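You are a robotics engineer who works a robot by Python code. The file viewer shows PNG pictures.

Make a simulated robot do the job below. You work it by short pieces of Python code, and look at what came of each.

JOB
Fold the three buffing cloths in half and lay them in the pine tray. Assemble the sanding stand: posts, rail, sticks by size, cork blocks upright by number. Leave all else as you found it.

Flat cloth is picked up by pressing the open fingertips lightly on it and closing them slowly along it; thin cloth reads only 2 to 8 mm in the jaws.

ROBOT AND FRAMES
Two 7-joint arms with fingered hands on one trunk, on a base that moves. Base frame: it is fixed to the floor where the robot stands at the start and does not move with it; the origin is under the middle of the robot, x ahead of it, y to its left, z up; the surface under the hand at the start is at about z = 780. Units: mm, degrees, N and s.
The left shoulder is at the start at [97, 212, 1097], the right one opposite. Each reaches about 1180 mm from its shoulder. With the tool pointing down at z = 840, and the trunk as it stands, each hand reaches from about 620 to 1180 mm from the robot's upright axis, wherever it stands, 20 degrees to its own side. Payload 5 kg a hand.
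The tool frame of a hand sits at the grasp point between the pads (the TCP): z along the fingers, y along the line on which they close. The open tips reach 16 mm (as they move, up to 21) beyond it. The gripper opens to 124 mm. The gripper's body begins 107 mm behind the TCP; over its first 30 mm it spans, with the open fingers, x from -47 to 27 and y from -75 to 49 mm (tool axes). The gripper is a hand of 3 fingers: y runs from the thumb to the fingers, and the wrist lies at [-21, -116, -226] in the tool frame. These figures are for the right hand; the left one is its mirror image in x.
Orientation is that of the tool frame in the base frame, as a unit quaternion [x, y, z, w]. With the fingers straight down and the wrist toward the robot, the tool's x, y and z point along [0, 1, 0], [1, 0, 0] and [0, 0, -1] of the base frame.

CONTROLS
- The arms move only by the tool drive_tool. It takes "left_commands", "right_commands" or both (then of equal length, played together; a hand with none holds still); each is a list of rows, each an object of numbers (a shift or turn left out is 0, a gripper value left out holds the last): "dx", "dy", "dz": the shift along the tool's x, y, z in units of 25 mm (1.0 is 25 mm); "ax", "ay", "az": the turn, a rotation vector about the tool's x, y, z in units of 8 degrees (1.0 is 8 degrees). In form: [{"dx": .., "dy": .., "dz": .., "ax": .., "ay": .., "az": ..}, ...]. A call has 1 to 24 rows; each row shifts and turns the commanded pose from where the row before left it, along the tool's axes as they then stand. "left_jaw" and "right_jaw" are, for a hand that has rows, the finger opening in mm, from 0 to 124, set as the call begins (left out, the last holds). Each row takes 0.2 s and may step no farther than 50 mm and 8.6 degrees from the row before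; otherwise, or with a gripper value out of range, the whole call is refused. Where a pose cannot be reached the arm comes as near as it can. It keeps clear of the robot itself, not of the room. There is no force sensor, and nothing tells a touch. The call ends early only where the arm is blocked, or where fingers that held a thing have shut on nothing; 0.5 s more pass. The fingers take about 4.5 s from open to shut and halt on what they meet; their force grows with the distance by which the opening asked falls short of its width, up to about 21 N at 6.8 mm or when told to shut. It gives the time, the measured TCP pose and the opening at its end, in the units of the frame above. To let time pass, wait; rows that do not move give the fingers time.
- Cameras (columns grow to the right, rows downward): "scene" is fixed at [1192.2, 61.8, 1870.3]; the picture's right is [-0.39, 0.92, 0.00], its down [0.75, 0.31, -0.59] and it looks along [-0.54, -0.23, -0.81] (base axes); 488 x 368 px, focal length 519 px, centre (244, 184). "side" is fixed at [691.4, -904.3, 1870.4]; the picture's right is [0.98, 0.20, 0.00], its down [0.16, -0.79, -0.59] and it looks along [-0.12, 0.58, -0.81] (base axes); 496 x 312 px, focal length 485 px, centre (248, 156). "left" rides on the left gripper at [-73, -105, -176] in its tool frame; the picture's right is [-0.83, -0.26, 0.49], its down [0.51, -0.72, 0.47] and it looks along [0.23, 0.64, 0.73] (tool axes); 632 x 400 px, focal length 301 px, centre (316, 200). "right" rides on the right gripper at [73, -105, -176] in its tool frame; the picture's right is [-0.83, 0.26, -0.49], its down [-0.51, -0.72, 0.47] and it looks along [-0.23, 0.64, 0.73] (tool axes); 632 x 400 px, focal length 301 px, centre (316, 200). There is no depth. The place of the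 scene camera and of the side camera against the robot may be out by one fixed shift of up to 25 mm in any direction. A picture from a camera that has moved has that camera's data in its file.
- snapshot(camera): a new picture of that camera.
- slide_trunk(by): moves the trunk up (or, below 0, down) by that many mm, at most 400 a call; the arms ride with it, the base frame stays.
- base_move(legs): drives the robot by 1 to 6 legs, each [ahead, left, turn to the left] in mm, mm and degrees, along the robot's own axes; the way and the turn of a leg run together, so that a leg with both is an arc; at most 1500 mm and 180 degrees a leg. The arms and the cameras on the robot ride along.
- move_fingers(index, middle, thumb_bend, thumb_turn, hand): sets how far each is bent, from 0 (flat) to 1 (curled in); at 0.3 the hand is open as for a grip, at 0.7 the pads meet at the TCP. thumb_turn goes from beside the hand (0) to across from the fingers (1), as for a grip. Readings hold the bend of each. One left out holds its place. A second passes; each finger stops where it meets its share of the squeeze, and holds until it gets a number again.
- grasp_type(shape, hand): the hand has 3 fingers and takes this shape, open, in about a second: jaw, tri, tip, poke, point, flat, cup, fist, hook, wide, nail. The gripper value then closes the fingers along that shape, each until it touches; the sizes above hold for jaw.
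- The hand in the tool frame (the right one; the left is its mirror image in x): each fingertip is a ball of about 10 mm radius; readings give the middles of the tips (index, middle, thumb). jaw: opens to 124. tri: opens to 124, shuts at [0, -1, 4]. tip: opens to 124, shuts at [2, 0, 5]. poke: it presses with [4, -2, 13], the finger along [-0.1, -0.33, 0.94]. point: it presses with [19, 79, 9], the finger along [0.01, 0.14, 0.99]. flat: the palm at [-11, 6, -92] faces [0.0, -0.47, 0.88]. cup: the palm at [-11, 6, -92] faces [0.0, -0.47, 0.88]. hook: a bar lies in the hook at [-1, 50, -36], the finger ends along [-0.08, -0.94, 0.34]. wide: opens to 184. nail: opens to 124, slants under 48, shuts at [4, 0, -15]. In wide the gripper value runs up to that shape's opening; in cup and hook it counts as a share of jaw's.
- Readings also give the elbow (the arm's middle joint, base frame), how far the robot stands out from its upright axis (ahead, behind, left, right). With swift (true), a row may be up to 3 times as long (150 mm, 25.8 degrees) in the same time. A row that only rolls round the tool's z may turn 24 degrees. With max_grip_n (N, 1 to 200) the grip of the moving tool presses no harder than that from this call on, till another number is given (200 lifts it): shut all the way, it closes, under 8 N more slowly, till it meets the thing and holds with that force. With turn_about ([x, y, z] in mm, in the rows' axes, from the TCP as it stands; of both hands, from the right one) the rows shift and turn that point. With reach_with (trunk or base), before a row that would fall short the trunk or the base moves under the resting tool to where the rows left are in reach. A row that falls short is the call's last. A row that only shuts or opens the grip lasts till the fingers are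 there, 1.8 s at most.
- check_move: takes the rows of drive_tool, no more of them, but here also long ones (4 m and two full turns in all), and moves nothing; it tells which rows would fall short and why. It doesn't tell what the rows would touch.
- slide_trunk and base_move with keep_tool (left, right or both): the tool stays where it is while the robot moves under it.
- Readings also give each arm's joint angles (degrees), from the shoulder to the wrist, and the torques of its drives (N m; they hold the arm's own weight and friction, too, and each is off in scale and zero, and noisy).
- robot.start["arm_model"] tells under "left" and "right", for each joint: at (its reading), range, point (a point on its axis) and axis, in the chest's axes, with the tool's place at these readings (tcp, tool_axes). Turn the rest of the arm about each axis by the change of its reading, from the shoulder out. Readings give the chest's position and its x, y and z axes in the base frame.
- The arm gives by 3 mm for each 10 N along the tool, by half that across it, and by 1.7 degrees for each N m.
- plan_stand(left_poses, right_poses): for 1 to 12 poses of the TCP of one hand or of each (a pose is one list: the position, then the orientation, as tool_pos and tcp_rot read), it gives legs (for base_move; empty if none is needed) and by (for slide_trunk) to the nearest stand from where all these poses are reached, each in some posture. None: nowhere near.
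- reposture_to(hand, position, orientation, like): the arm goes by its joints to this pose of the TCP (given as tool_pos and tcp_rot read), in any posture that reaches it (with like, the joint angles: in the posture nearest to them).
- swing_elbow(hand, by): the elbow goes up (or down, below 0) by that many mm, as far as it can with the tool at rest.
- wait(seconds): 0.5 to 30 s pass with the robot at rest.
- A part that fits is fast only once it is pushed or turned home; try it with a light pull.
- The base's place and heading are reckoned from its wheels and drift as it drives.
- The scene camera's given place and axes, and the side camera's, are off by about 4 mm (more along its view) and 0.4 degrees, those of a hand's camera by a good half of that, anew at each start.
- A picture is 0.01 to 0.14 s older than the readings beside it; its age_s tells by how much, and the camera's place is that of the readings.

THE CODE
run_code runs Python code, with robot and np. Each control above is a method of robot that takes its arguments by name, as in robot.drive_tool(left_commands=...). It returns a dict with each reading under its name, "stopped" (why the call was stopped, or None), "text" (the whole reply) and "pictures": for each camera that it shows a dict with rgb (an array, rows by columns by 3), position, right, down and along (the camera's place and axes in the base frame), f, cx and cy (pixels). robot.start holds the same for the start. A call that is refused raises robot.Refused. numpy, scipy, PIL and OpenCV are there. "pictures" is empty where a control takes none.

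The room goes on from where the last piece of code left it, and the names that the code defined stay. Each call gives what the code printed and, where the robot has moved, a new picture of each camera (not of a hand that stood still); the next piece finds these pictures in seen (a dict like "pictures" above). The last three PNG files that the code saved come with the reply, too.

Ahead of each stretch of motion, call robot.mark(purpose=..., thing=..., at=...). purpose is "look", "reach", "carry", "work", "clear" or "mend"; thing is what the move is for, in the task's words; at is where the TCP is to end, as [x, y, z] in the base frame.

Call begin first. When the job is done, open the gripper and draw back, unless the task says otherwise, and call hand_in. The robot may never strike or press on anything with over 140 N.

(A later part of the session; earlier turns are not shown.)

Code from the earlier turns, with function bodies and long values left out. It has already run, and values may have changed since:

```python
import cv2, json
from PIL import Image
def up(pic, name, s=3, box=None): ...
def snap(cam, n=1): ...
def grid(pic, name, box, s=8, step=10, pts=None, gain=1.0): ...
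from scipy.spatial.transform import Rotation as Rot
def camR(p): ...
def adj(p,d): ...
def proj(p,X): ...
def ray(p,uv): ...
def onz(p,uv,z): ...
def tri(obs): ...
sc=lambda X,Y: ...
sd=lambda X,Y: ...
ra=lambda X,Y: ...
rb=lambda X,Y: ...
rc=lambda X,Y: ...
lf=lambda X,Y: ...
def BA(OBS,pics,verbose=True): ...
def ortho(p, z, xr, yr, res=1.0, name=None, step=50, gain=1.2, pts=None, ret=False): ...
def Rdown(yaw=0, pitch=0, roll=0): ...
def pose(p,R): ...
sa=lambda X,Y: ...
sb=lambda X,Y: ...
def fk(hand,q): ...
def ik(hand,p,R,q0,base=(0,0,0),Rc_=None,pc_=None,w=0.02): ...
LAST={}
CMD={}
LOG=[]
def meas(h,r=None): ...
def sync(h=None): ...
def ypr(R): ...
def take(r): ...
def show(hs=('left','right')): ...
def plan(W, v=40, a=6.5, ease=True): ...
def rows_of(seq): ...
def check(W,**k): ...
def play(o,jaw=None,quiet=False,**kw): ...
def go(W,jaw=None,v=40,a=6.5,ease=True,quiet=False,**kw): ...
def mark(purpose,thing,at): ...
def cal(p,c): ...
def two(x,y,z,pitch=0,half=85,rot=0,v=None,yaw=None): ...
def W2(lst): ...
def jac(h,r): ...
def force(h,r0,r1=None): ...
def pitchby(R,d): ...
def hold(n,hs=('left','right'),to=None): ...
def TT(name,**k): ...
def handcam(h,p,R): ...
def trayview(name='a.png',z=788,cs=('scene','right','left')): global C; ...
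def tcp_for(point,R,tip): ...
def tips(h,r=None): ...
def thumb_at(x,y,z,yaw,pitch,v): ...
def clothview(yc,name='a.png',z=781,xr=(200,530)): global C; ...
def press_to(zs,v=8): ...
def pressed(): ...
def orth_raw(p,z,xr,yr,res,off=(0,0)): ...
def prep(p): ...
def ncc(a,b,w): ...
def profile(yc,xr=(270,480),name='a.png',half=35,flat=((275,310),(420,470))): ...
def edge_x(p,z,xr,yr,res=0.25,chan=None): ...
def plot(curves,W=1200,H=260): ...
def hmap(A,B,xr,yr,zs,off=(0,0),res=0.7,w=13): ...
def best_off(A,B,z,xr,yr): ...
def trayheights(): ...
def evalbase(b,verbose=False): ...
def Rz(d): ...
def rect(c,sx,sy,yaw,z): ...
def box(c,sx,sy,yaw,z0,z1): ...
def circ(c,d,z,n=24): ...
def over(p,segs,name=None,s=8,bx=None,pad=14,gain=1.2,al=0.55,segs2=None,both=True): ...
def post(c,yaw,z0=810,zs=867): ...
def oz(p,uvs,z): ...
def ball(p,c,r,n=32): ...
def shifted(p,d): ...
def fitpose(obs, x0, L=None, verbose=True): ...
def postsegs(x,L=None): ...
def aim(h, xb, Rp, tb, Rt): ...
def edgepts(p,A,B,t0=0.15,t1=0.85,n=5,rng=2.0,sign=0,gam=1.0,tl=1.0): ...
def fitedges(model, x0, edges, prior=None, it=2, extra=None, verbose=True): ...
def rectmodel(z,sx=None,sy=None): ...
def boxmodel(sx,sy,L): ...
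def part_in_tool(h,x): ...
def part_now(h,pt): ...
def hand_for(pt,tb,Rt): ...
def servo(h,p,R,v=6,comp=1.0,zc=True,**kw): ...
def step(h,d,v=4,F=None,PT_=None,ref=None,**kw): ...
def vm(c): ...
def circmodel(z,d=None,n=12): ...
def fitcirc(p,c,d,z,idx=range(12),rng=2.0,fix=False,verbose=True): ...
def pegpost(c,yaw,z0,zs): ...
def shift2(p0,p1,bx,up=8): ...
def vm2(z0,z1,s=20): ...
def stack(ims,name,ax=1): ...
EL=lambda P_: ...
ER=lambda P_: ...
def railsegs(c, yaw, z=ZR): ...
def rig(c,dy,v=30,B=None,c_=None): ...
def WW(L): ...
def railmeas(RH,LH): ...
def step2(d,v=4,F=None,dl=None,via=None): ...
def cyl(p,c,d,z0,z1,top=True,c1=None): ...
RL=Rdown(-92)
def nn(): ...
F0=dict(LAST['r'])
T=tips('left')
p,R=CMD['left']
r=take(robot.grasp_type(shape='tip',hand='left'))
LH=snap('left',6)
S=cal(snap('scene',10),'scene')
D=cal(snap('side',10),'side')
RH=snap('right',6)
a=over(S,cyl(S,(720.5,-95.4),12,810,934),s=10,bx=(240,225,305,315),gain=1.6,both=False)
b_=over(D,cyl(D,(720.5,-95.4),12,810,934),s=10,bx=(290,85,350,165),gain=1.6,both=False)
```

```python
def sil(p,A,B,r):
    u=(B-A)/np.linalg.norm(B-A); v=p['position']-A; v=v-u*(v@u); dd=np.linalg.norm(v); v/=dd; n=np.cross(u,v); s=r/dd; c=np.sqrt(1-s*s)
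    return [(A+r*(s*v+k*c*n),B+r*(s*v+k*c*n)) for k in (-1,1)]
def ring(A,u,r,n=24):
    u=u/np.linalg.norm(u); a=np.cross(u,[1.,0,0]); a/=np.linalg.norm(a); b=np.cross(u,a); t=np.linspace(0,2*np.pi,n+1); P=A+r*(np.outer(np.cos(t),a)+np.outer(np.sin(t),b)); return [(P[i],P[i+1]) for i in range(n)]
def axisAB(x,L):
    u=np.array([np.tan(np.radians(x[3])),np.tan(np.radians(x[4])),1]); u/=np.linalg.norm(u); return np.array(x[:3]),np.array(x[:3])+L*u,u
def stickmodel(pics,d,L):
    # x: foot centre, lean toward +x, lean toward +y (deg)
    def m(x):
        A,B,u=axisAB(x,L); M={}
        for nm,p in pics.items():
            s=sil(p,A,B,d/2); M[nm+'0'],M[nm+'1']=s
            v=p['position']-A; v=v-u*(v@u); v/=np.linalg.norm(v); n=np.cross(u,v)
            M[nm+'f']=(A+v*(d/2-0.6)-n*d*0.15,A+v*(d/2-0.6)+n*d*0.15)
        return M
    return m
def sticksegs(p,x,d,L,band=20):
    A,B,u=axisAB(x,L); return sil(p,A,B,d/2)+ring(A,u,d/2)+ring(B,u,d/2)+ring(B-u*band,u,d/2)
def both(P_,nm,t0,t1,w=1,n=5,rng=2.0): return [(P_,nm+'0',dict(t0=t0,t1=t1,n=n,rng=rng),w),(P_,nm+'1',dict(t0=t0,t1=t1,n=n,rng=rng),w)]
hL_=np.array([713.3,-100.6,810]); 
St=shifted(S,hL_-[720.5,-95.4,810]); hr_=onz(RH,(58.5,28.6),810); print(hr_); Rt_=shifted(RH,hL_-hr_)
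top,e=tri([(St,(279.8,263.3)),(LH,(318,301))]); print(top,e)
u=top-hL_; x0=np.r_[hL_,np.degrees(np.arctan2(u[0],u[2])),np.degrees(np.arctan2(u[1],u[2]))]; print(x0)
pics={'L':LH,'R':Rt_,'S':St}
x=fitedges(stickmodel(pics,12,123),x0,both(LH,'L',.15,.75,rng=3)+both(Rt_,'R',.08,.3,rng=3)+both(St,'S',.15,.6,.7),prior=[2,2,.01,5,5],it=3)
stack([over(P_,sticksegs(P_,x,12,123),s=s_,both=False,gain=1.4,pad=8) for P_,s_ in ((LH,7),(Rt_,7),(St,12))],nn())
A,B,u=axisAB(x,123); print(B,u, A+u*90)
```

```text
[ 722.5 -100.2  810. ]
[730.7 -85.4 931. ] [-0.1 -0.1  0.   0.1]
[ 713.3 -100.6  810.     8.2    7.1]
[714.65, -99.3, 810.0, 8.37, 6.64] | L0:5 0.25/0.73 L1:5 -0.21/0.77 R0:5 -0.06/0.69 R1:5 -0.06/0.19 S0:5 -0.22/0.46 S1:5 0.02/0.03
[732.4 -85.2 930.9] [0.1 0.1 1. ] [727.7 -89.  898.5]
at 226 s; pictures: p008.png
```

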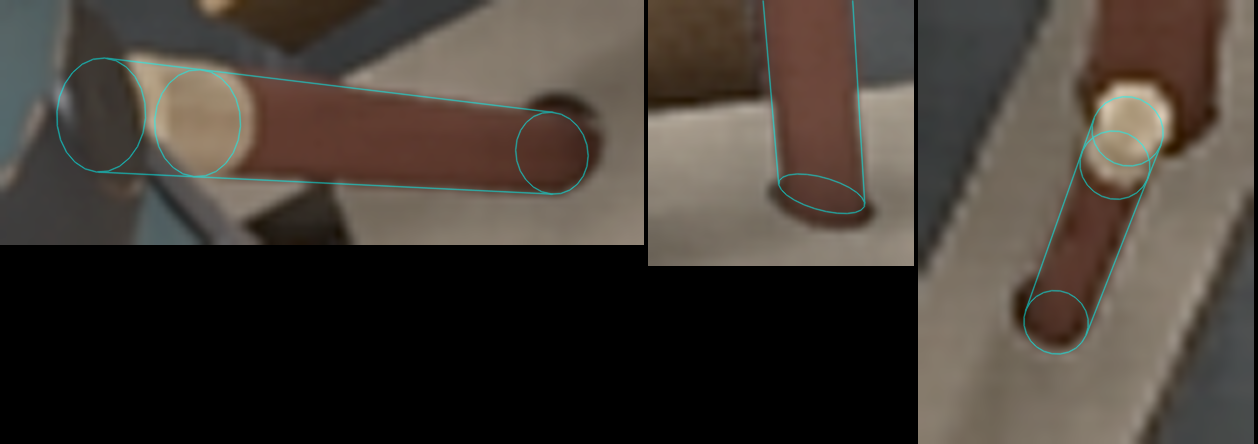

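```python
def alignz(R,u):
    z=R[:,2]; t=-u/np.linalg.norm(u); ax=np.cross(z,t); return Rot.from_rotvec(ax/max(np.linalg.norm(ax),1e-9)*np.arccos(np.clip(z@t,-1,1))).as_matrix()@R
x[3:5]=[8.2,6.8]; A,B,u=axisAB(x,123); Rg=alignz(RL,u); gp=A+u*93+[0.1,0.8,0]
pg=gp-Rg@[-1.5,0,4.5]; print(pg,ypr(Rg))
mark('reach','thin stick',pg)
r=go({'left':[(pg+u*52,Rg,3.2)]},jaw=32,a=1.3,quiet=True); print(r['left_width'],r['left_fingertips'])
if r['left_width']>45: r=play(hold(1,('left',)),quiet=True); print(r['left_width'])
r=go({'left':[(pg+[-0.6,0.6,1.2],Rg,14)]})
LH=snap('left',6); T=tips('left')
_=over(LH,sticksegs(LH,x,12,123),nn(),s=7,bx=(280,205,385,325),gain=1.4,segs2=ball(LH,T[0],10)+ball(LH,T[2],11))
print('stick at pad height, tool frame',meas('left')[1].T@(gp-meas('left')[0]))
```

```text
[730.  -87.1 905.6] [-91.5   7.   -8. ]
31.3 [[-1.5, 25.0, 5.2], [12.4, -3.7, -55.1], [-0.1, -26.6, 2.3]]
t 231.0 stopped None base [-176.0, -229.0, 0.2] chest [-93.6, -228.5, 1107.1]
  left [729.8 -86.5 905. ] ypr [-91.6   7.   -7.9] err [ 0.4  0.  -1.8] w 31.3 tips [[-1.5, 25.0, 5.2], [12.4, -3.7, -55.1], [-0.1, -26.6, 2.3]] 
     q [114.3, 25.3, -57.9, 49.5, 108.2, -93.8, -64.2] tq [48.71, 1.89, 11.36, 6.4, 1.09, 0.4, -0.06] el [364.0, 159.0, 1026.0] bend [0.59, 0.93, 0.6, 1.0]
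stick at pad height, tool frame [-1.3  0.7  3.9]
at 231 s; pictures: scene, left, side, p009.png
```

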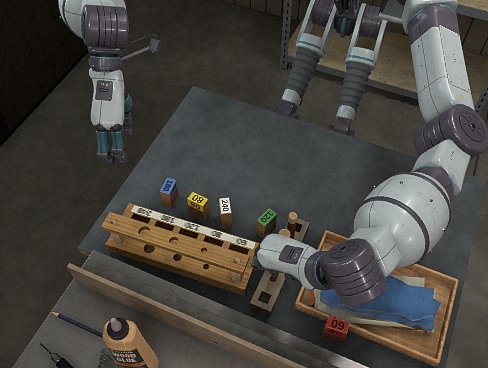

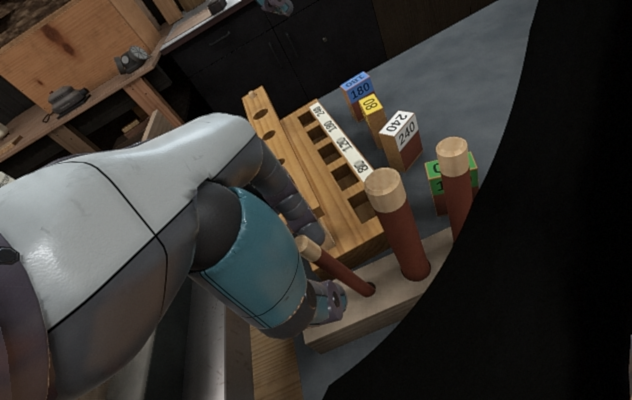

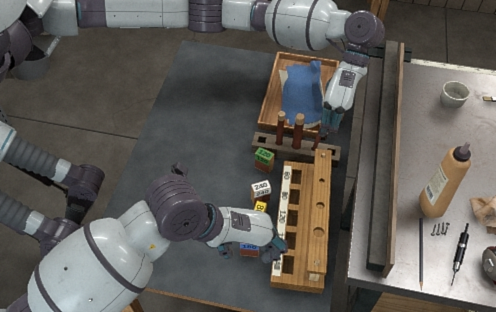

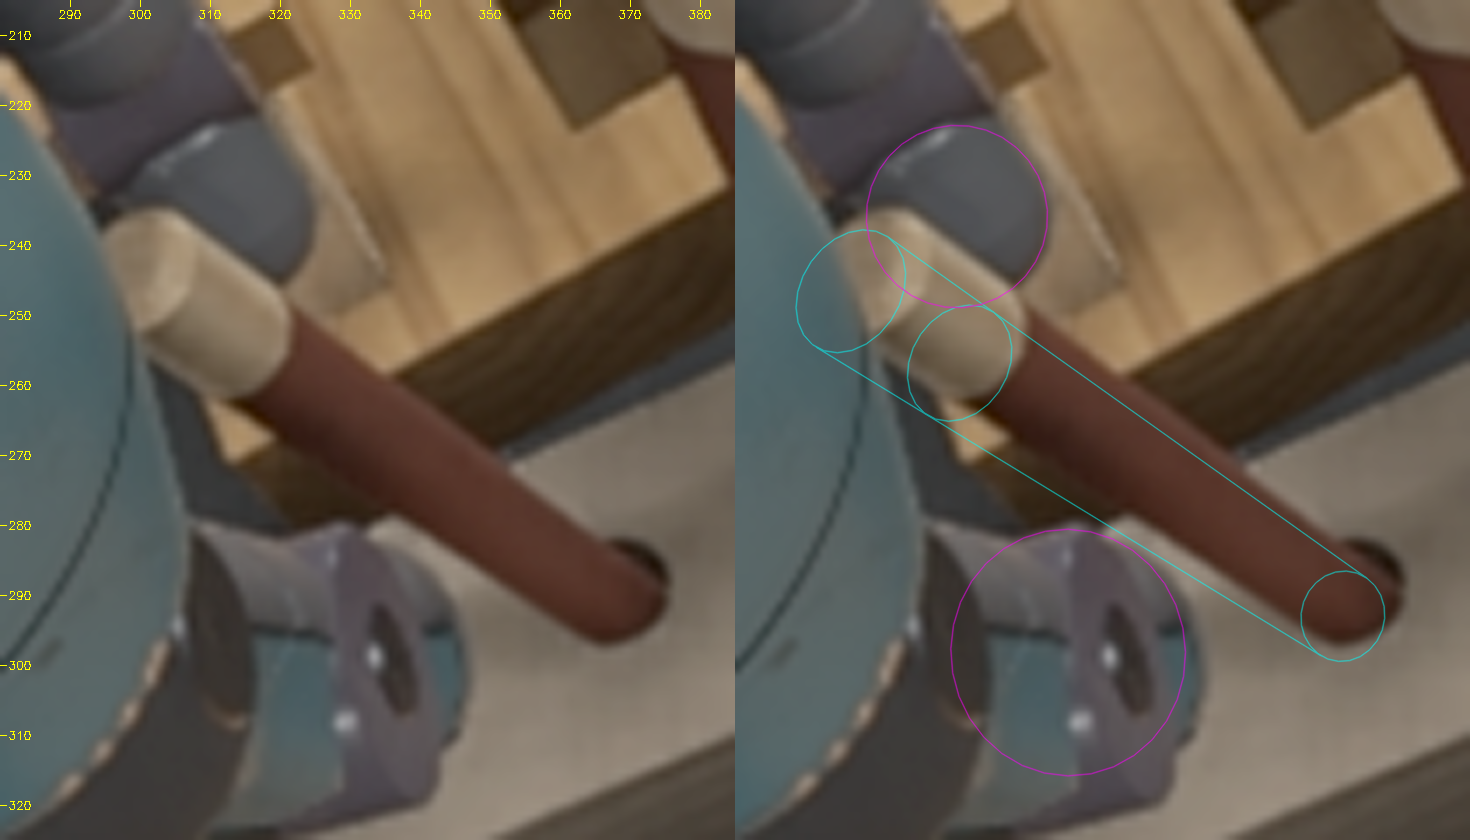

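```python
p,R=CMD['left']; F0=dict(LAST['r'])
mark('reach','thin stick',p+R@[0,3,0])
r=play(hold(6,('left',),to={'left':(p+R@[0,3,0],R)}),jaw=5); print(force('left',F0))
LH=snap('left',6); T=tips('left'); LG=LH
_=over(LH,sticksegs(LH,x,12,123),nn(),s=7,bx=(280,205,385,325),gain=1.4,segs2=ball(LH,T[0],10)+ball(LH,T[2],11))
```

```text
t 232.7 stopped None base [-176.0, -229.0, 0.2] chest [-93.5, -228.5, 1107.1]
  left [729.4 -89.4 905.3] ypr [-91.5   7.   -7.8] err [ 0.   0.1 -1.9] w 10.1 tips [[-2.9, 13.7, 4.4], [13.2, -5.2, -67.1], [0.3, -12.8, 3.3]] 
     q [114.2, 25.2, -57.9, 49.7, 108.1, -93.7, -64.0] tq [50.2, 2.39, 11.44, 5.72, 0.83, -0.04, -0.45] el [364.1, 158.9, 1024.9] bend [0.68, 0.98, 0.67, 1.0]
[ 0.3 -2.1 -0.8]
at 233 s; pictures: scene, left, side, p010.png
```

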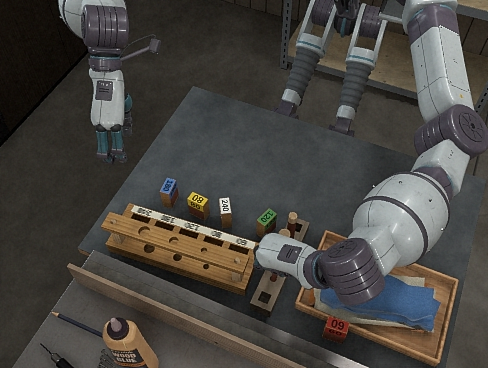

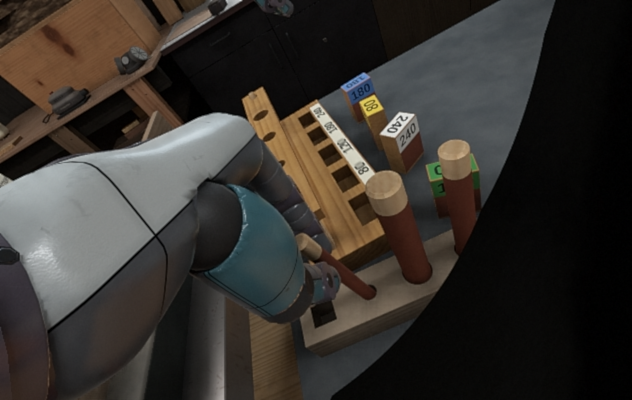

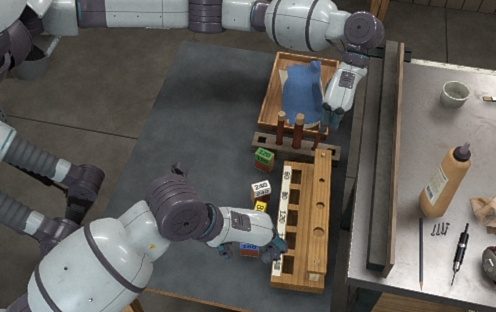

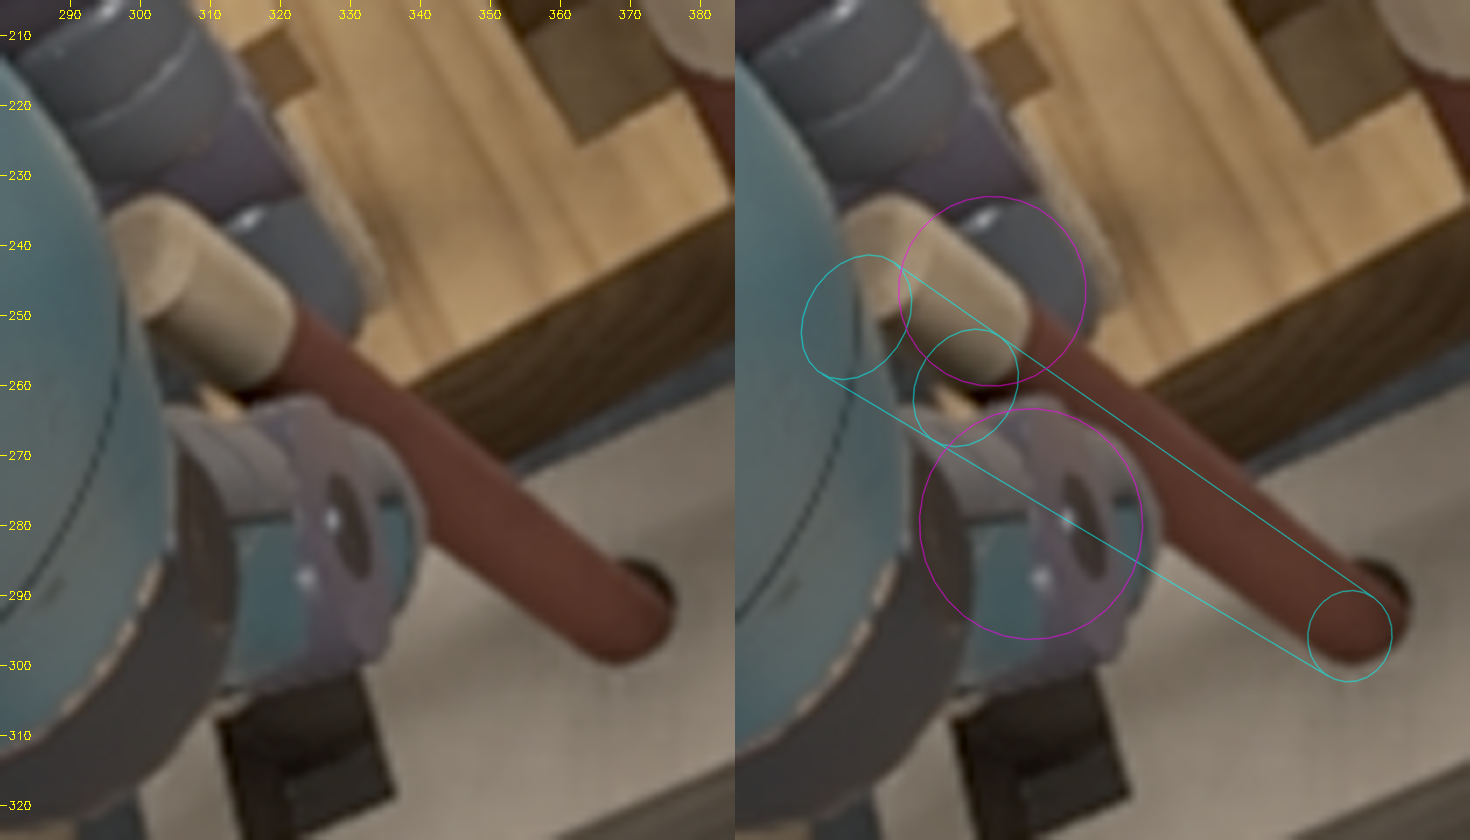

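```python
p,R=CMD['left']; u2=np.array([np.tan(np.radians(8)),np.tan(np.radians(5)),1]); u2/=np.linalg.norm(u2)
mark('carry','thin stick',[745.5,-246,1032])
r=go({'left':[(p+u2*34,R,10)]},quiet=True); print(r['left_width'],r['left_fingertips'],r['stopped'])
LH=snap('left',4); sh=shift2(LG,LH,(298,236,322,258)); print('head shift in hand',sh)
if not r['stopped'] and np.linalg.norm(sh[0])<5:
    r=go({'left':[((735,-95,1000),Rdown(-86,3,-3),22),((738,-135,1034),Rdown(-72),25),((744,-246,1034),Rdown(-45),25)]},a=6)
LH=snap('left',6); RH=snap('right',6); S=cal(snap('scene',10),'scene'); D=cal(snap('side',10),'side')
```

```text
9.3 [[-2.9, 13.7, 4.4], [12.9, -2.6, -70.5], [0.3, -12.8, 3.3]] None
head shift in hand (array([ 0.2, -0.2]), 0.98)
t 236.9 stopped None base [-176.0, -229.0, 0.2] chest [-93.7, -228.4, 1107.2]
  left [ 744.5 -245.8 1032.8] ypr [-44.7   0.3   0. ] err [ 0.5  0.2 -1.2] w 8.7 tips [[-2.9, 13.7, 4.4], [12.9, -2.6, -70.5], [-1.3, -12.6, 3.1]] 
     q [125.5, 23.2, -68.5, 73.1, 80.7, -73.3, 4.0] tq [46.0, -1.79, 16.74, 1.72, -0.19, 1.01, -0.19] el [376.1, 140.1, 1107.0] bend [0.67, 1.0, 0.67, 1.0]
at 237 s; pictures: scene, left, side
```

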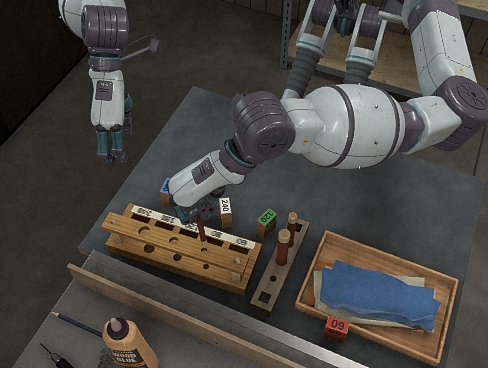

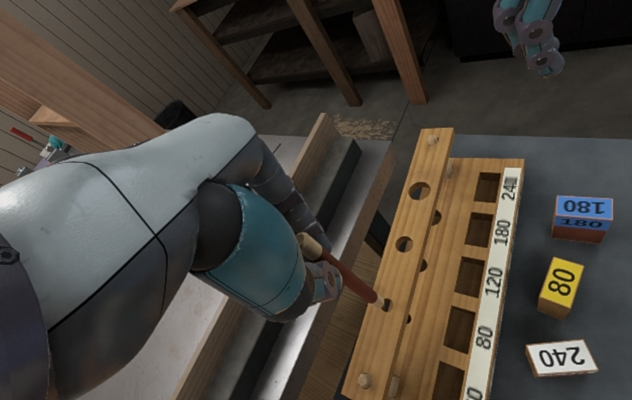

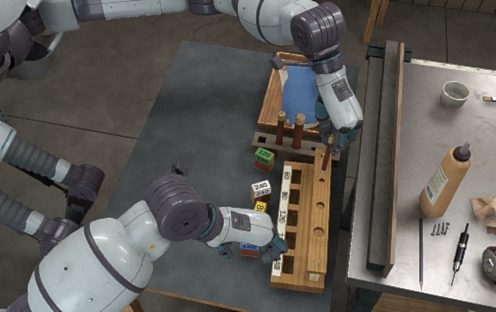

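```python
ZT=884.5
def holes(P_,guess,idxs=None):
    return {n:fitcirc(P_,onz(P_,uv,ZT) if len(uv)==2 else uv,d,ZT,rng=1.6,idx=(idxs or {}).get(n,range(12))) for n,uv,d in guess}
HR=holes(RH,[('small',(173.5,59),14),('med',(220,99),20),('big',(265,137.5),26)])
HL=holes(LH,[('med',(404,244),20),('big',(419.5,191),26)])
HS=holes(S,[('small',(750.5,-246.3,0),14),('med',(754.6,-317,0),20),('big',(758.7,-387.6,0),26)])
HD=holes(D,[('small',(750.5,-246.3,0),14),('med',(754.6,-317,0),20),('big',(758.7,-387.6,0),26)])
HL['small']=fitcirc(LH,HL['med'][:2]*2-HL['big'][:2],14,ZT,fix=True,rng=1.6,idx=[2,3,4,5,6,7,8,9])
BR={n:fitcirc(RH,HR[n],d,810.5,rng=2.5) for n,d in (('small',13.6),('med',19.6),('big',25.6))}
for nm,H in (('R',HR),('L',HL),('S',HS),('D',HD),('base R',BR)): print(nm,{n:np.round(v,1).tolist() for n,v in H.items()})
def frames(n):
    h=np.r_[HL[n][:2],ZT]
    return h,{'L':LH,'R':shifted(RH,h-np.r_[HR[n][:2],ZT]),'S':shifted(S,h-np.r_[HS[n][:2],ZT]),'D':shifted(D,h-np.r_[HD[n][:2],ZT])}
h,pics=frames('small')
p,R=meas('left'); x0=np.r_[p+R@[-1,0,122],0,0]
stack([over(pics[c],sticksegs(pics[c],x0,12,150),s=s_,both=False,gain=1.4,pad=10,segs2=circ(h,14,ZT)) for c,s_ in (('L',7),('R',9),('S',10),('D',10))],nn())
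```

```text
R {'small': [748.9, -251.3, 13.5], 'med': [752.6, -321.2, 19.6], 'big': [756.3, -391.6, 25.8]}
L {'med': [747.3, -319.3, 19.9], 'big': [751.7, -389.6, 25.7], 'small': [743.2, -249.2]}
S {'small': [749.5, -246.7, 13.6], 'med': [753.8, -317.6, 20.1], 'big': [758.6, -388.2, 26.7]}
D {'small': [750.7, -244.1, 10.8], 'med': [754.6, -316.4, 20.0], 'big': [758.6, -386.6, 25.9]}
base R {'small': [749.1, -252.1, 13.0], 'med': [752.9, -321.9, 19.1], 'big': [756.6, -392.1, 25.4]}
at 237 s; pictures: none, as the robot has not moved
```

```python
HD['small']=HD['med']*2-HD['big']
h,pics=frames('small')
stack([over(pics[c],sticksegs(pics[c],x0,12,150),s=s_,both=False,gain=1.4,pad=10,segs2=circ(h,14,ZT)) for c,s_ in (('L',6),('R',8),('S',9),('D',9))],nn())
```

```text
at 237 s; pictures: p012.png
```

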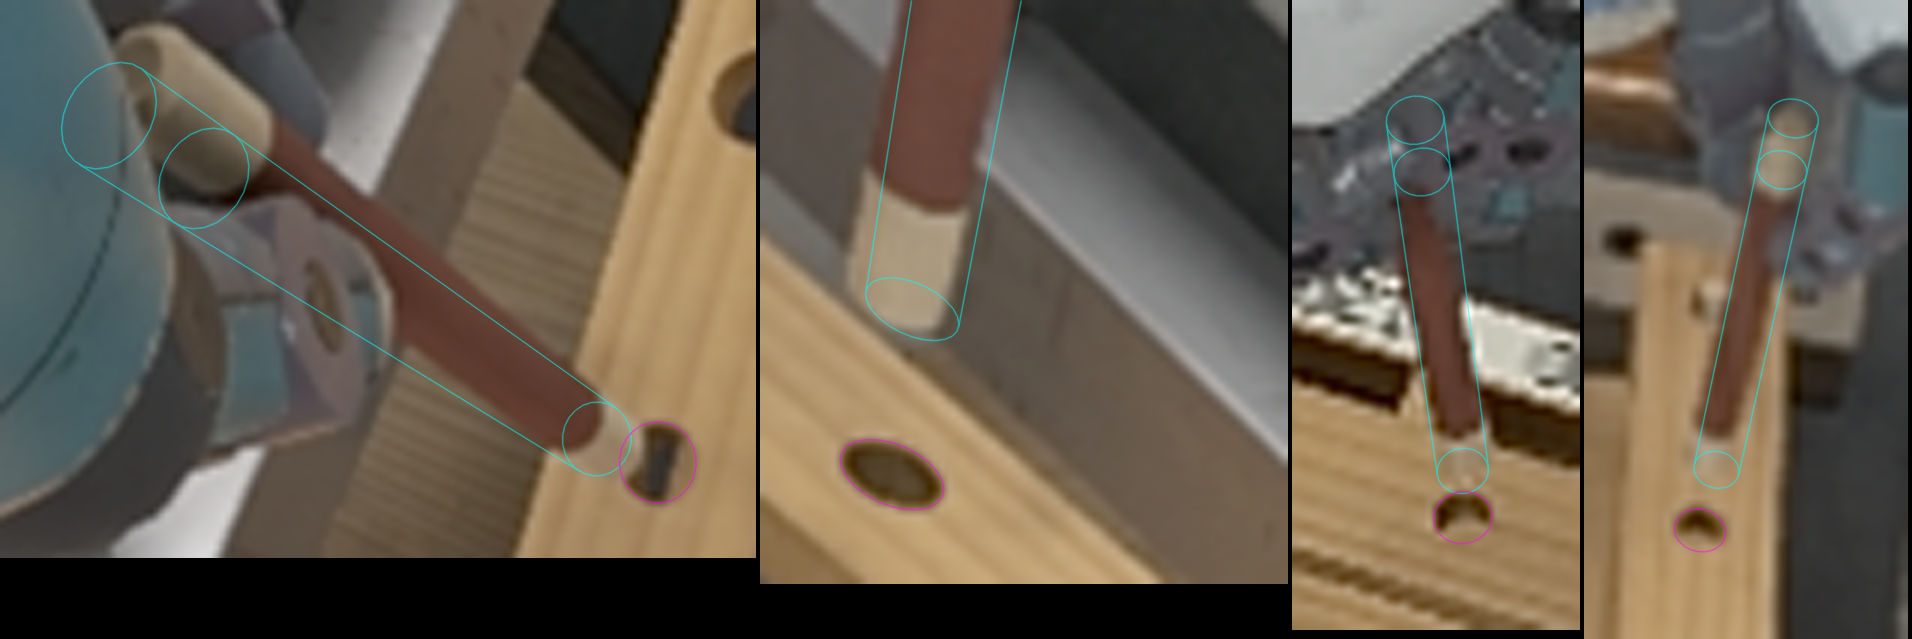

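```python
def stickmodel(pics,d,L):
    def m(x):
        A,B,u=axisAB(x,L); M={}
        for nm,p in pics.items():
            s=sil(p,A,B,d/2); M[nm+'0'],M[nm+'1']=s
            v=p['position']-A; v=v-u*(v@u); v/=np.linalg.norm(v); n=np.cross(u,v)
            for key,hh in (('b',20),('t',L-20)):
                M[nm+key]=(A+u*hh+v*(d/2*0.985)-n*d*0.12,A+u*hh+v*(d/2*0.985)+n*d*0.12)
        return M
    return m
def sticksegs(p,x,d,L,band=20):
    A,B,u=axisAB(x,L); return sil(p,A,B,d/2)+ring(A,u,d/2)+ring(B,u,d/2)+ring(B-u*band,u,d/2)+ring(A+u*band,u,d/2)
kb=dict(t0=.3,t1=.7,n=2,rng=2.5,tl=.5)
x0=np.r_[742,-246.5,909,1,-2.5]
E=both(LH,'L',.17,.4,rng=2.5)+both(LH,'L',.86,.93,n=2,rng=3)+both(pics['R'],'R',.05,.33,rng=2.5)+both(pics['S'],'S',.17,.6,.7,rng=1.5)+both(pics['D'],'D',.17,.55,.7,rng=1.5)+[(pics['R'],'Rb',kb,1),(LH,'Lb',kb,1),(pics['D'],'Db',kb,.7),(pics['S'],'Sb',kb,.7)]
x=fitedges(stickmodel(pics,12,150),x0,E,prior=[5,5,5,5,5],it=4)
print('foot - hole',x[:3]-h)
stack([over(pics[c],sticksegs(pics[c],x,12,150),s=s_,both=False,gain=1.4,pad=10,segs2=circ(h,14,ZT)) for c,s_ in (('L',6),('R',8),('S',9),('D',9))],nn())
```

```text
[741.04, -246.34, 911.64, 0.67, -2.04] | L0:5 -0.13/0.51 L1:5 0.06/0.14 L0:2 -1.59/0.85 L1:2 0.80/0.16 R0:5 -0.57/0.60 R1:5 0.14/0.26 S0:4 -0.47/0.19 S1:4 -0.19/0.64 D0:5 0.32/0.10 D1:5 0.07/0.16 Rb:2 0.09/0.00 Lb:2 -0.07/0.03 Db:2 -0.38/0.00 Sb:2 -0.08/0.11
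foot - hole [-2.2  2.8 27.1]
at 237 s; pictures: p013.png
```

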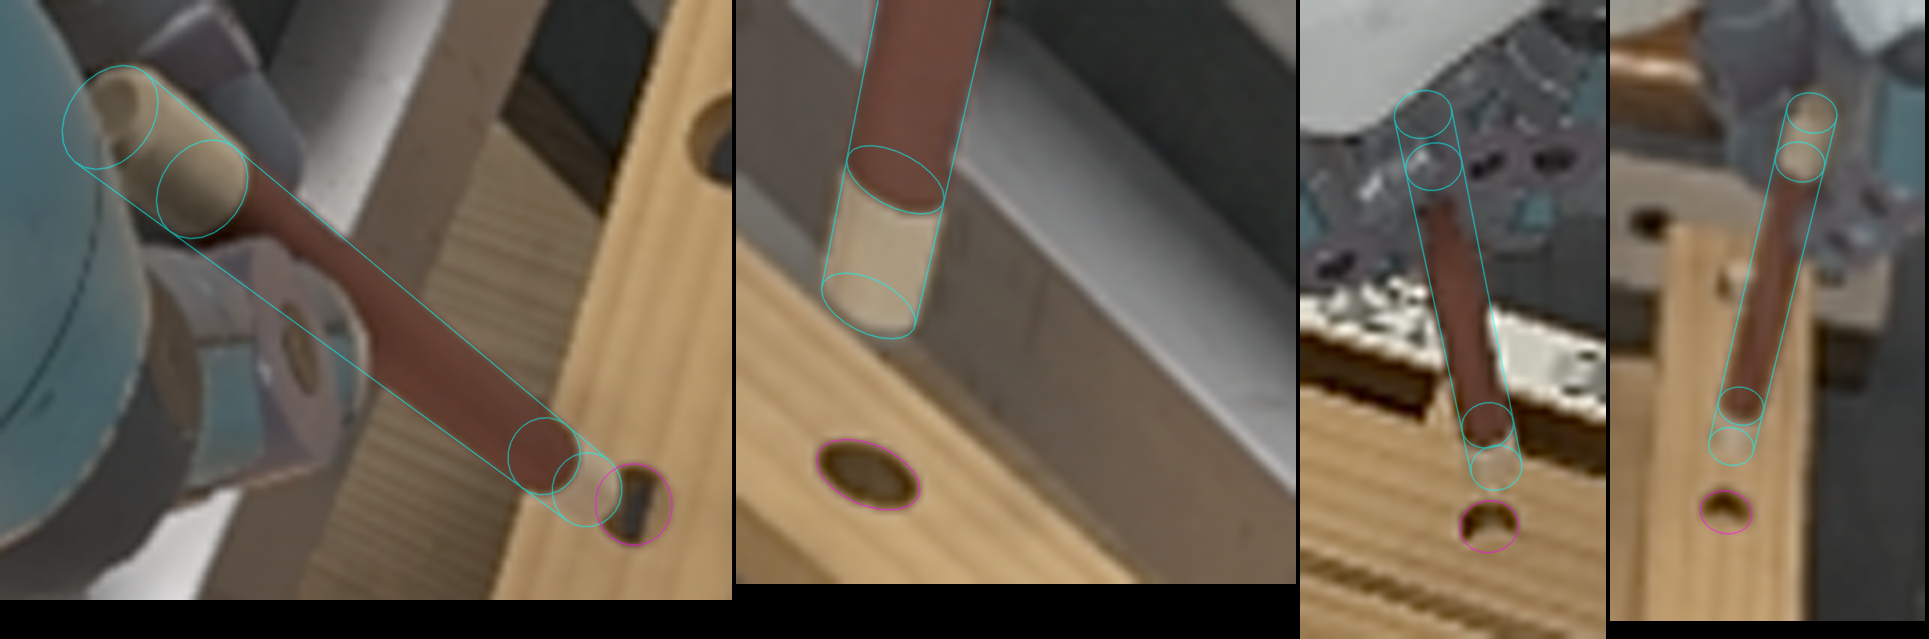

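```python
def stick_in_tool(hh,x):
    A,B,u=axisAB(x,150); p,R=meas(hh); return R.T@(A-p),R.T@u
def stick_now(hh,st):
    p,R=meas(hh); u=R@st[1]; return np.r_[p+R@st[0],np.degrees(np.arctan2(u[0],u[2])),np.degrees(np.arctan2(u[1],u[2]))]
def hand_for_stick(hh,st,foot,lean=(0,0)):
    p,R=meas(hh); u=R@st[1]; t=axisAB([0,0,0,*lean],1)[2]; ax=np.cross(u,t); dR=Rot.from_rotvec(ax/max(1e-9,np.linalg.norm(ax))*np.arccos(np.clip(u@t,-1,1))).as_matrix()
    R2=dR@R; return np.array(foot,float)-R2@st[0],R2
x[3:5]=[0.75,-2.2]; ST=stick_in_tool('left',x); print(ST); F0=dict(LAST['r'])
p,R=hand_for_stick('left',ST,h+[0,0,3])
mark('carry','thin stick',p)
r=servo('left',p,R,v=10)
def refit(n,d,x0,show_=True,lo=.17):
    global LH,RH,S,D,pics,h
    LH=snap('left',6); RH=snap('right',6); S=cal(snap('scene',8),'scene'); D=cal(snap('side',8),'side')
    h,pics=frames(n)
    E=both(LH,'L',lo,.4,rng=2)+both(pics['R'],'R',lo,.45,rng=2)+both(pics['S'],'S',lo,.6,.7,rng=1.5)+both(pics['D'],'D',lo,.55,.7,rng=1.5)+[(pics['R'],'Rb',kb,1),(LH,'Lb',kb,1)]
    x=fitedges(stickmodel(pics,d,150),x0,E,prior=[3,3,3,2,2],it=3); print('foot - hole',x[:3]-h,'predicted',x0[:3]-h,x0[3:])
    if show_: stack([over(pics[c],sticksegs(pics[c],x,d,150),s=s_,both=False,gain=1.4,pad=10,segs2=circ(h,d+2,ZT)) for c,s_ in (('L',6),('R',6),('S',8),('D',8))],nn())
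    return x
x=refit('small',12,stick_now('left',ST))
```

```text
(array([ -2.9,  -2.6, 121.1]), array([-0.,  0., -1.]))
t 238.2 stopped None base [-176.0, -229.0, 0.2] chest [-93.4, -228.5, 1107.2]
  left [ 744.8 -244.2 1008.2] ypr [-44.9   1.8  -1.3] err [ 0.2 -0.  -1.6] w 7.5 tips [[-2.9, 13.7, 4.4], [12.9, -2.6, -70.5], [-0.3, -13.0, 2.2]] 
     q [122.8, 24.5, -67.7, 74.8, 80.3, -70.7, 4.0] tq [47.42, -0.06, 17.68, 2.72, -0.27, 1.25, -0.22] el [371.9, 150.0, 1086.9] bend [0.67, 1.0, 0.68, 1.0]
[742.19, -247.62, 886.57, 0.3, -0.59] | L0:5 0.08/0.11 L1:5 -0.02/0.11 R0:5 -0.19/0.15 R1:5 0.01/0.23 S0:5 -0.09/0.11 S1:5 -0.07/0.30 D0:5 0.20/0.06 D1:5 0.03/0.17 Rb:2 0.12/0.07 Lb:2 -0.18/0.02
foot - hole [-1.   1.6  2.1] predicted [-1.4  0.2  2.6] [ 0.5 -0.2]
at 238 s; pictures: scene, left, side, p014.png
```

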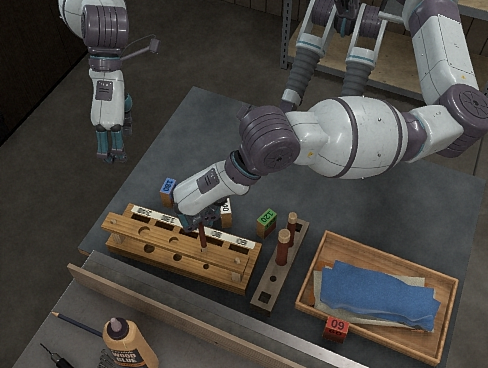

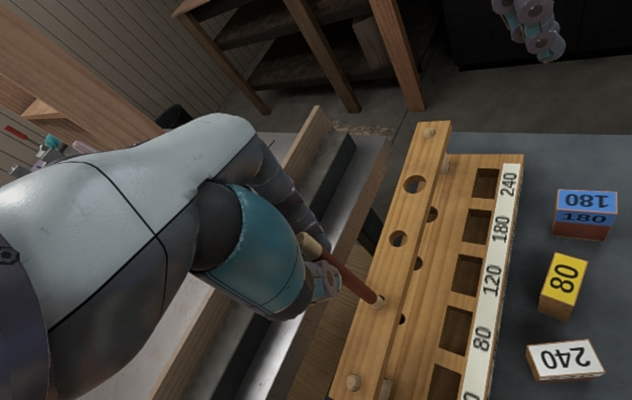

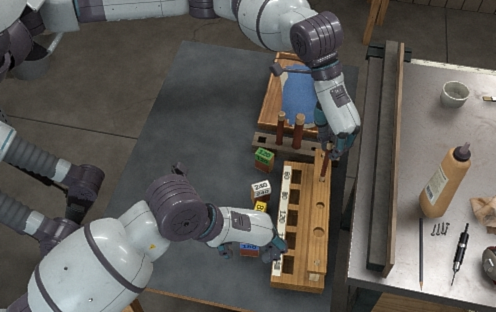

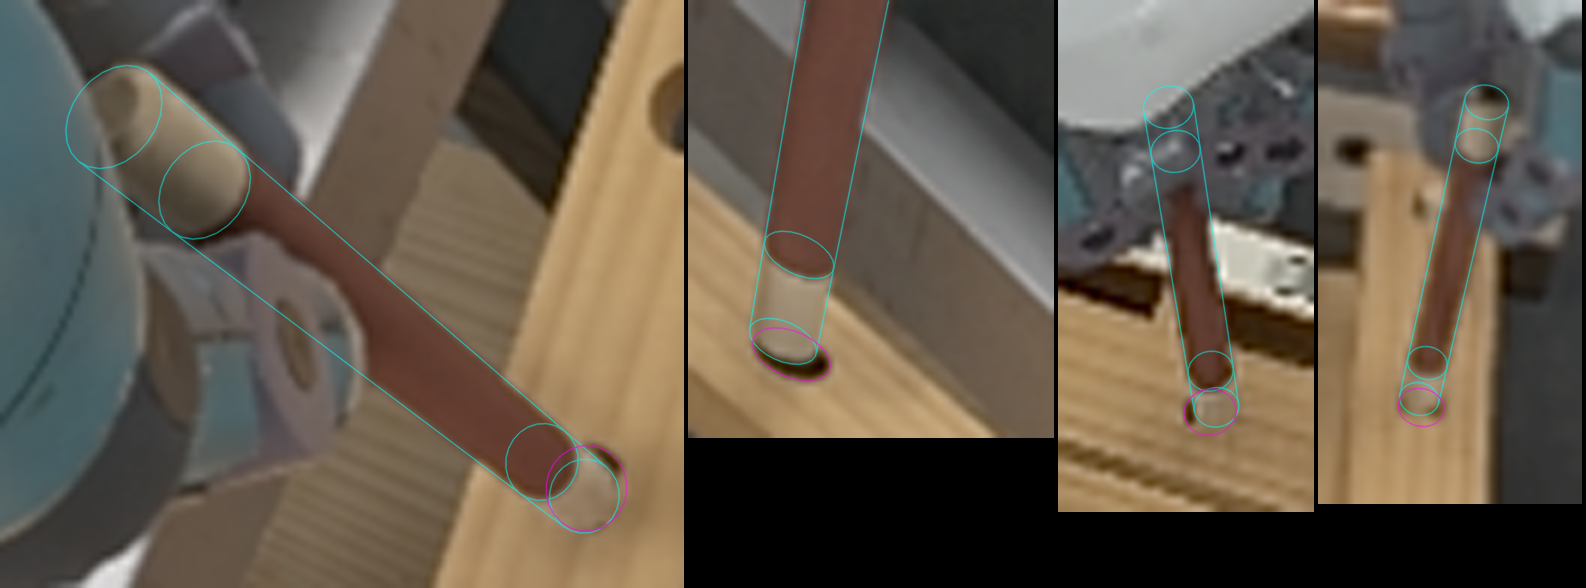

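```python
ST=stick_in_tool('left',x)
def cmdfor(hh,p,R):
    pm,Rm=meas(hh); e=pm-CMD[hh][0]; eR=Rm@CMD[hh][1].T; return p-e,eR.T@R
p,R=cmdfor('left',*hand_for_stick('left',ST,h+[0,0,0.5]))
mark('carry','thin stick',p+[0,0,-69])
r=go({'left':[(p,R,3),(p+[0,0,-8],R,4),(p+[0,0,-69],R,12)]},a=1); print(force('left',F0))
def refit2(n,d,x0,show_=True):
    global LH,RH,S,D,pics,h
    LH=snap('left',6); RH=snap('right',6); S=cal(snap('scene',8),'scene'); D=cal(snap('side',8),'side')
    h,pics=frames(n); hb=np.r_[BR[n][:2]-HR[n][:2]+h[:2],810.5]
    print('predicted foot - base hole',x0[:3]-hb,x0[3:])
    if show_: stack([over(pics[c],sticksegs(pics[c],x0,d,150),s=s_,both=False,gain=1.6,pad=10,segs2=circ(h,d+2,ZT)+circ(hb,d+1.6,810.5),al=.4) for c,s_ in (('L',6),('R',7),('S',9))],nn())
refit2('small',12,stick_now('left',ST))
```

```text
t 240.7 stopped None base [-176.0, -229.0, 0.2] chest [-93.5, -228.5, 1107.0]
  left [ 745.8 -244.   938. ] ypr [-44.9   2.6  -1.2] err [ 0.8  0.5 -1.2] w 8.1 tips [[-2.9, 13.7, 4.4], [12.9, -2.6, -70.5], [-0.6, -12.7, 3.4]] 
     q [117.9, 25.9, -69.1, 77.2, 77.4, -65.7, 4.2] tq [47.28, -0.43, 17.44, 3.25, -0.34, 1.29, -0.25] el [366.1, 161.0, 1048.0] bend [0.67, 1.0, 0.67, 1.0]
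[ 0.2 -0.2 -1.9]
predicted foot - base hole [1.  1.5 5.9] [-0.3 -0.1]
at 241 s; pictures: scene, left, side, p015.png
```

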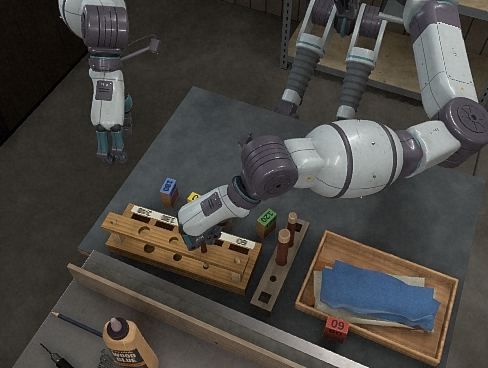

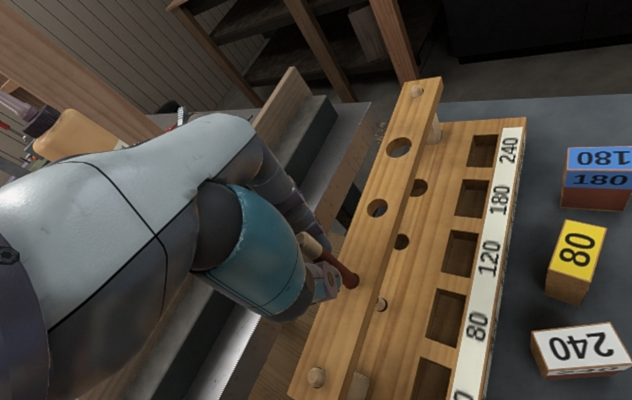

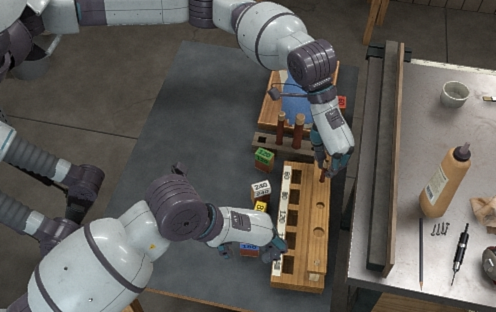

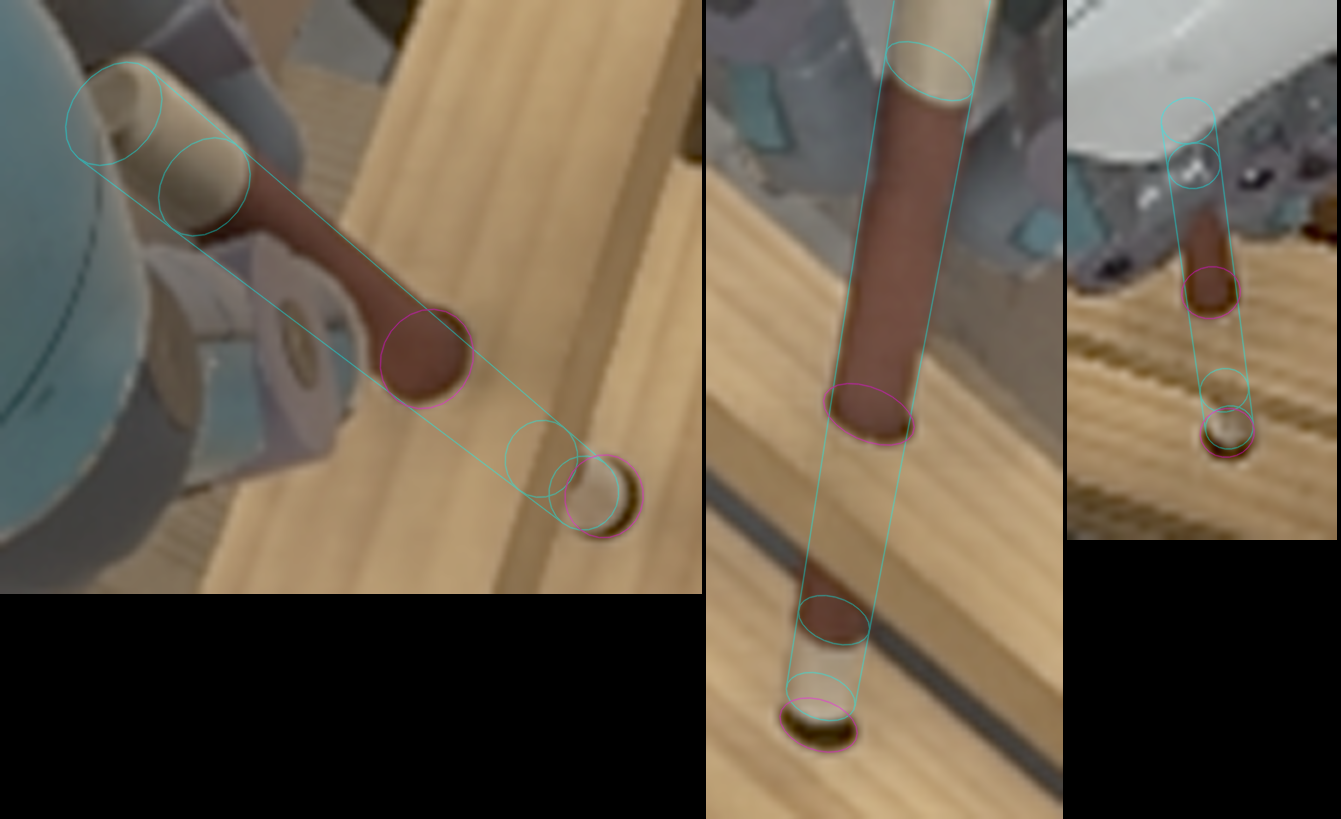

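```python
mark('carry','thin stick',CMD['left'][0]+[0,0,-29])
e=step('left',[-0.5,-0.5,-27],6,F0); print(stick_now('left',ST))
if e[2]<0: e=step('left',[0,0,-4],3,F0); print(stick_now('left',ST))
refit2('small',12,stick_now('left',ST))
```

```text
t 242.4 cmd z 912.2 pos [ 744.9 -244.8  910.8] err [ 0.4  0.2 -1.4] F [ 0.7 -0.3 -1.4] w 7.2 [[-2.9, 13.7, 4.4], [12.9, -2.6, -70.5], [-0.6, -12.7, 3.4]] 
[ 743.5 -249.3  789.2   -0.3   -0.1]
t 243.5 cmd z 908.2 pos [ 744.7 -244.9  910. ] err [0.2 0.1 1.8] F [0.6 0.7 3.7] w 7.0 [[-2.9, 13.7, 4.4], [12.9, -2.6, -70.5], [0.3, -12.6, 2.7]] 
[ 743.4 -249.6  788.4   -0.3    0. ]
predicted foot - base hole [ -0.    0.3 -22.1] [-0.3  0. ]
at 243 s; pictures: scene, left, side, p016.png
```

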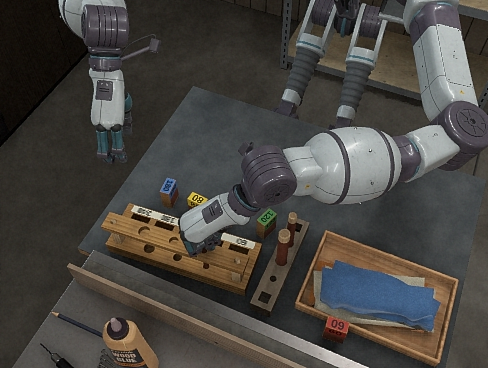

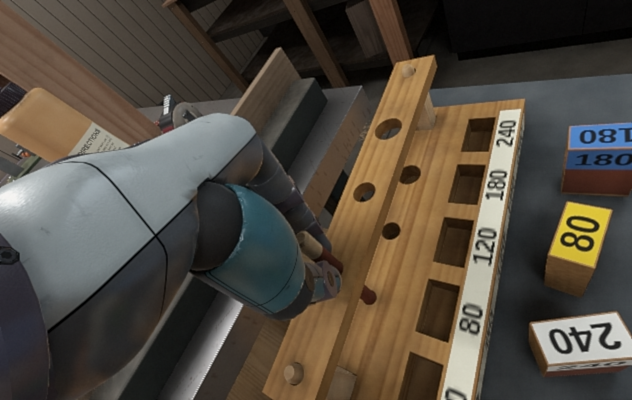

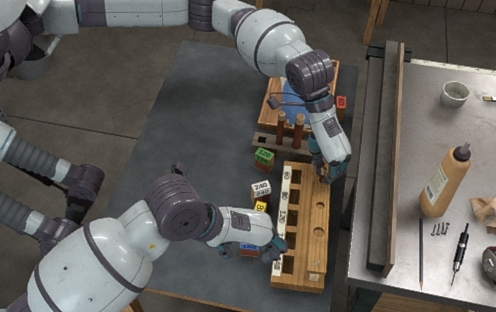

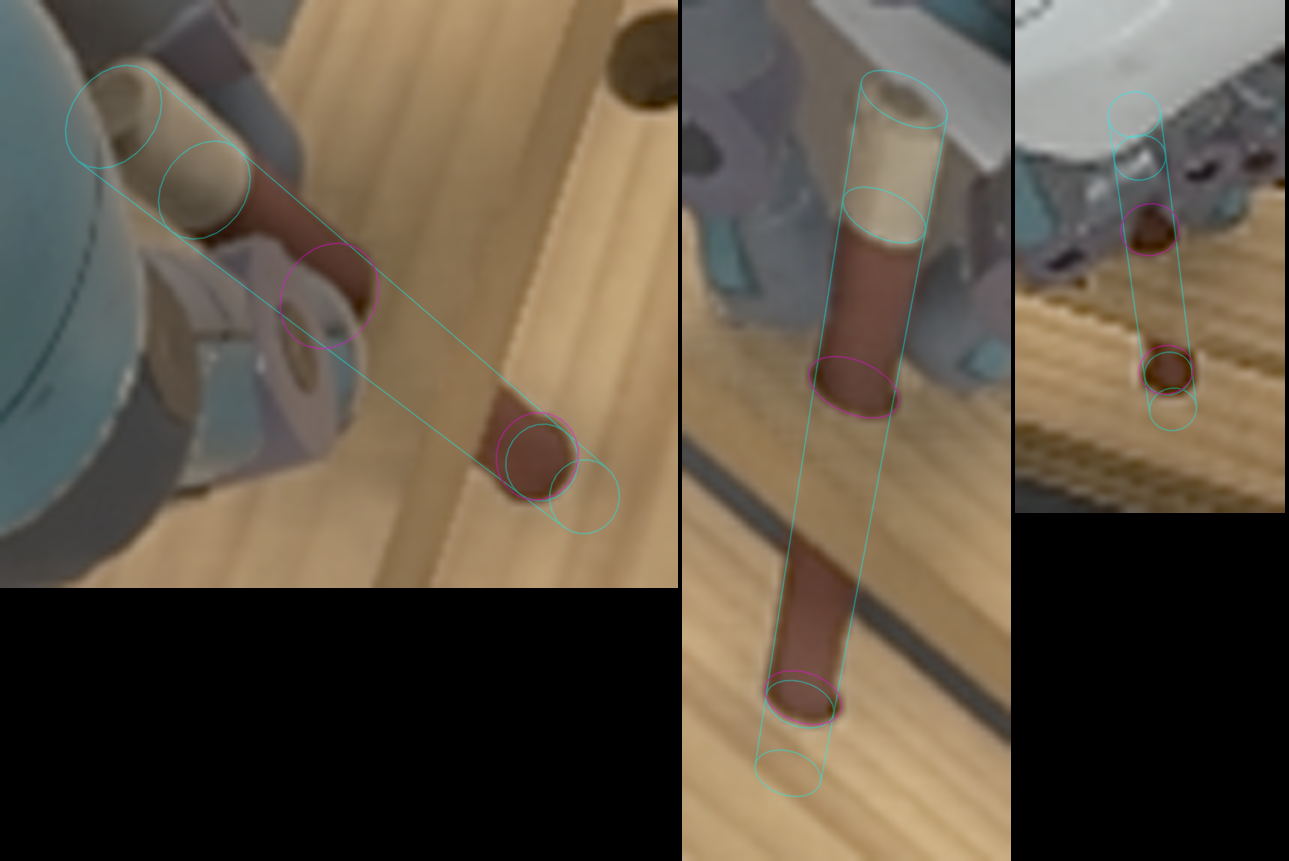

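```python
print('pinch point in tool',ST[0]+ST[1]*117)
mark('clear','thin stick',[745,-244,968])
p,R=CMD['left']
r=play(hold(3,('left',),to={'left':(p+[0,0,3],R)}),jaw=38,quiet=True)
mark('reach','middle stick',[618.3,-97.5,968])
r=go({'left':[(p+[0,0,60],R,20),((700,-190,985),Rdown(-62),35),((618,-97,970),RL,30)]},a=7)
LH=snap('left',6)
_=over(LH,cyl(LH,(616.8,-99.5),18,810,933),nn(),s=7,pad=14,gain=1.4)
```

```text
pinch point in tool [-4.6  1.7  4.8]
t 247.5 stopped None base [-176.0, -229.0, 0.2] chest [-93.5, -228.6, 1107.1]
  left [617.9 -96.3 969.1] ypr [-91.9   0.1   0.1] err [-0.1  0.7 -0.9] w 38.6 tips [[-1.5, 29.0, 5.1], [13.1, -3.7, -56.9], [0.0, -29.7, 3.6]] 
     q [114.5, 39.6, -60.0, 84.9, 106.6, -86.6, -46.4] tq [42.08, 1.88, 16.43, 2.92, 0.56, 0.61, -0.1] el [308.0, 262.9, 1038.1] bend [0.57, 0.93, 0.57, 1.0]
at 248 s; pictures: scene, left, side, p017.png
```

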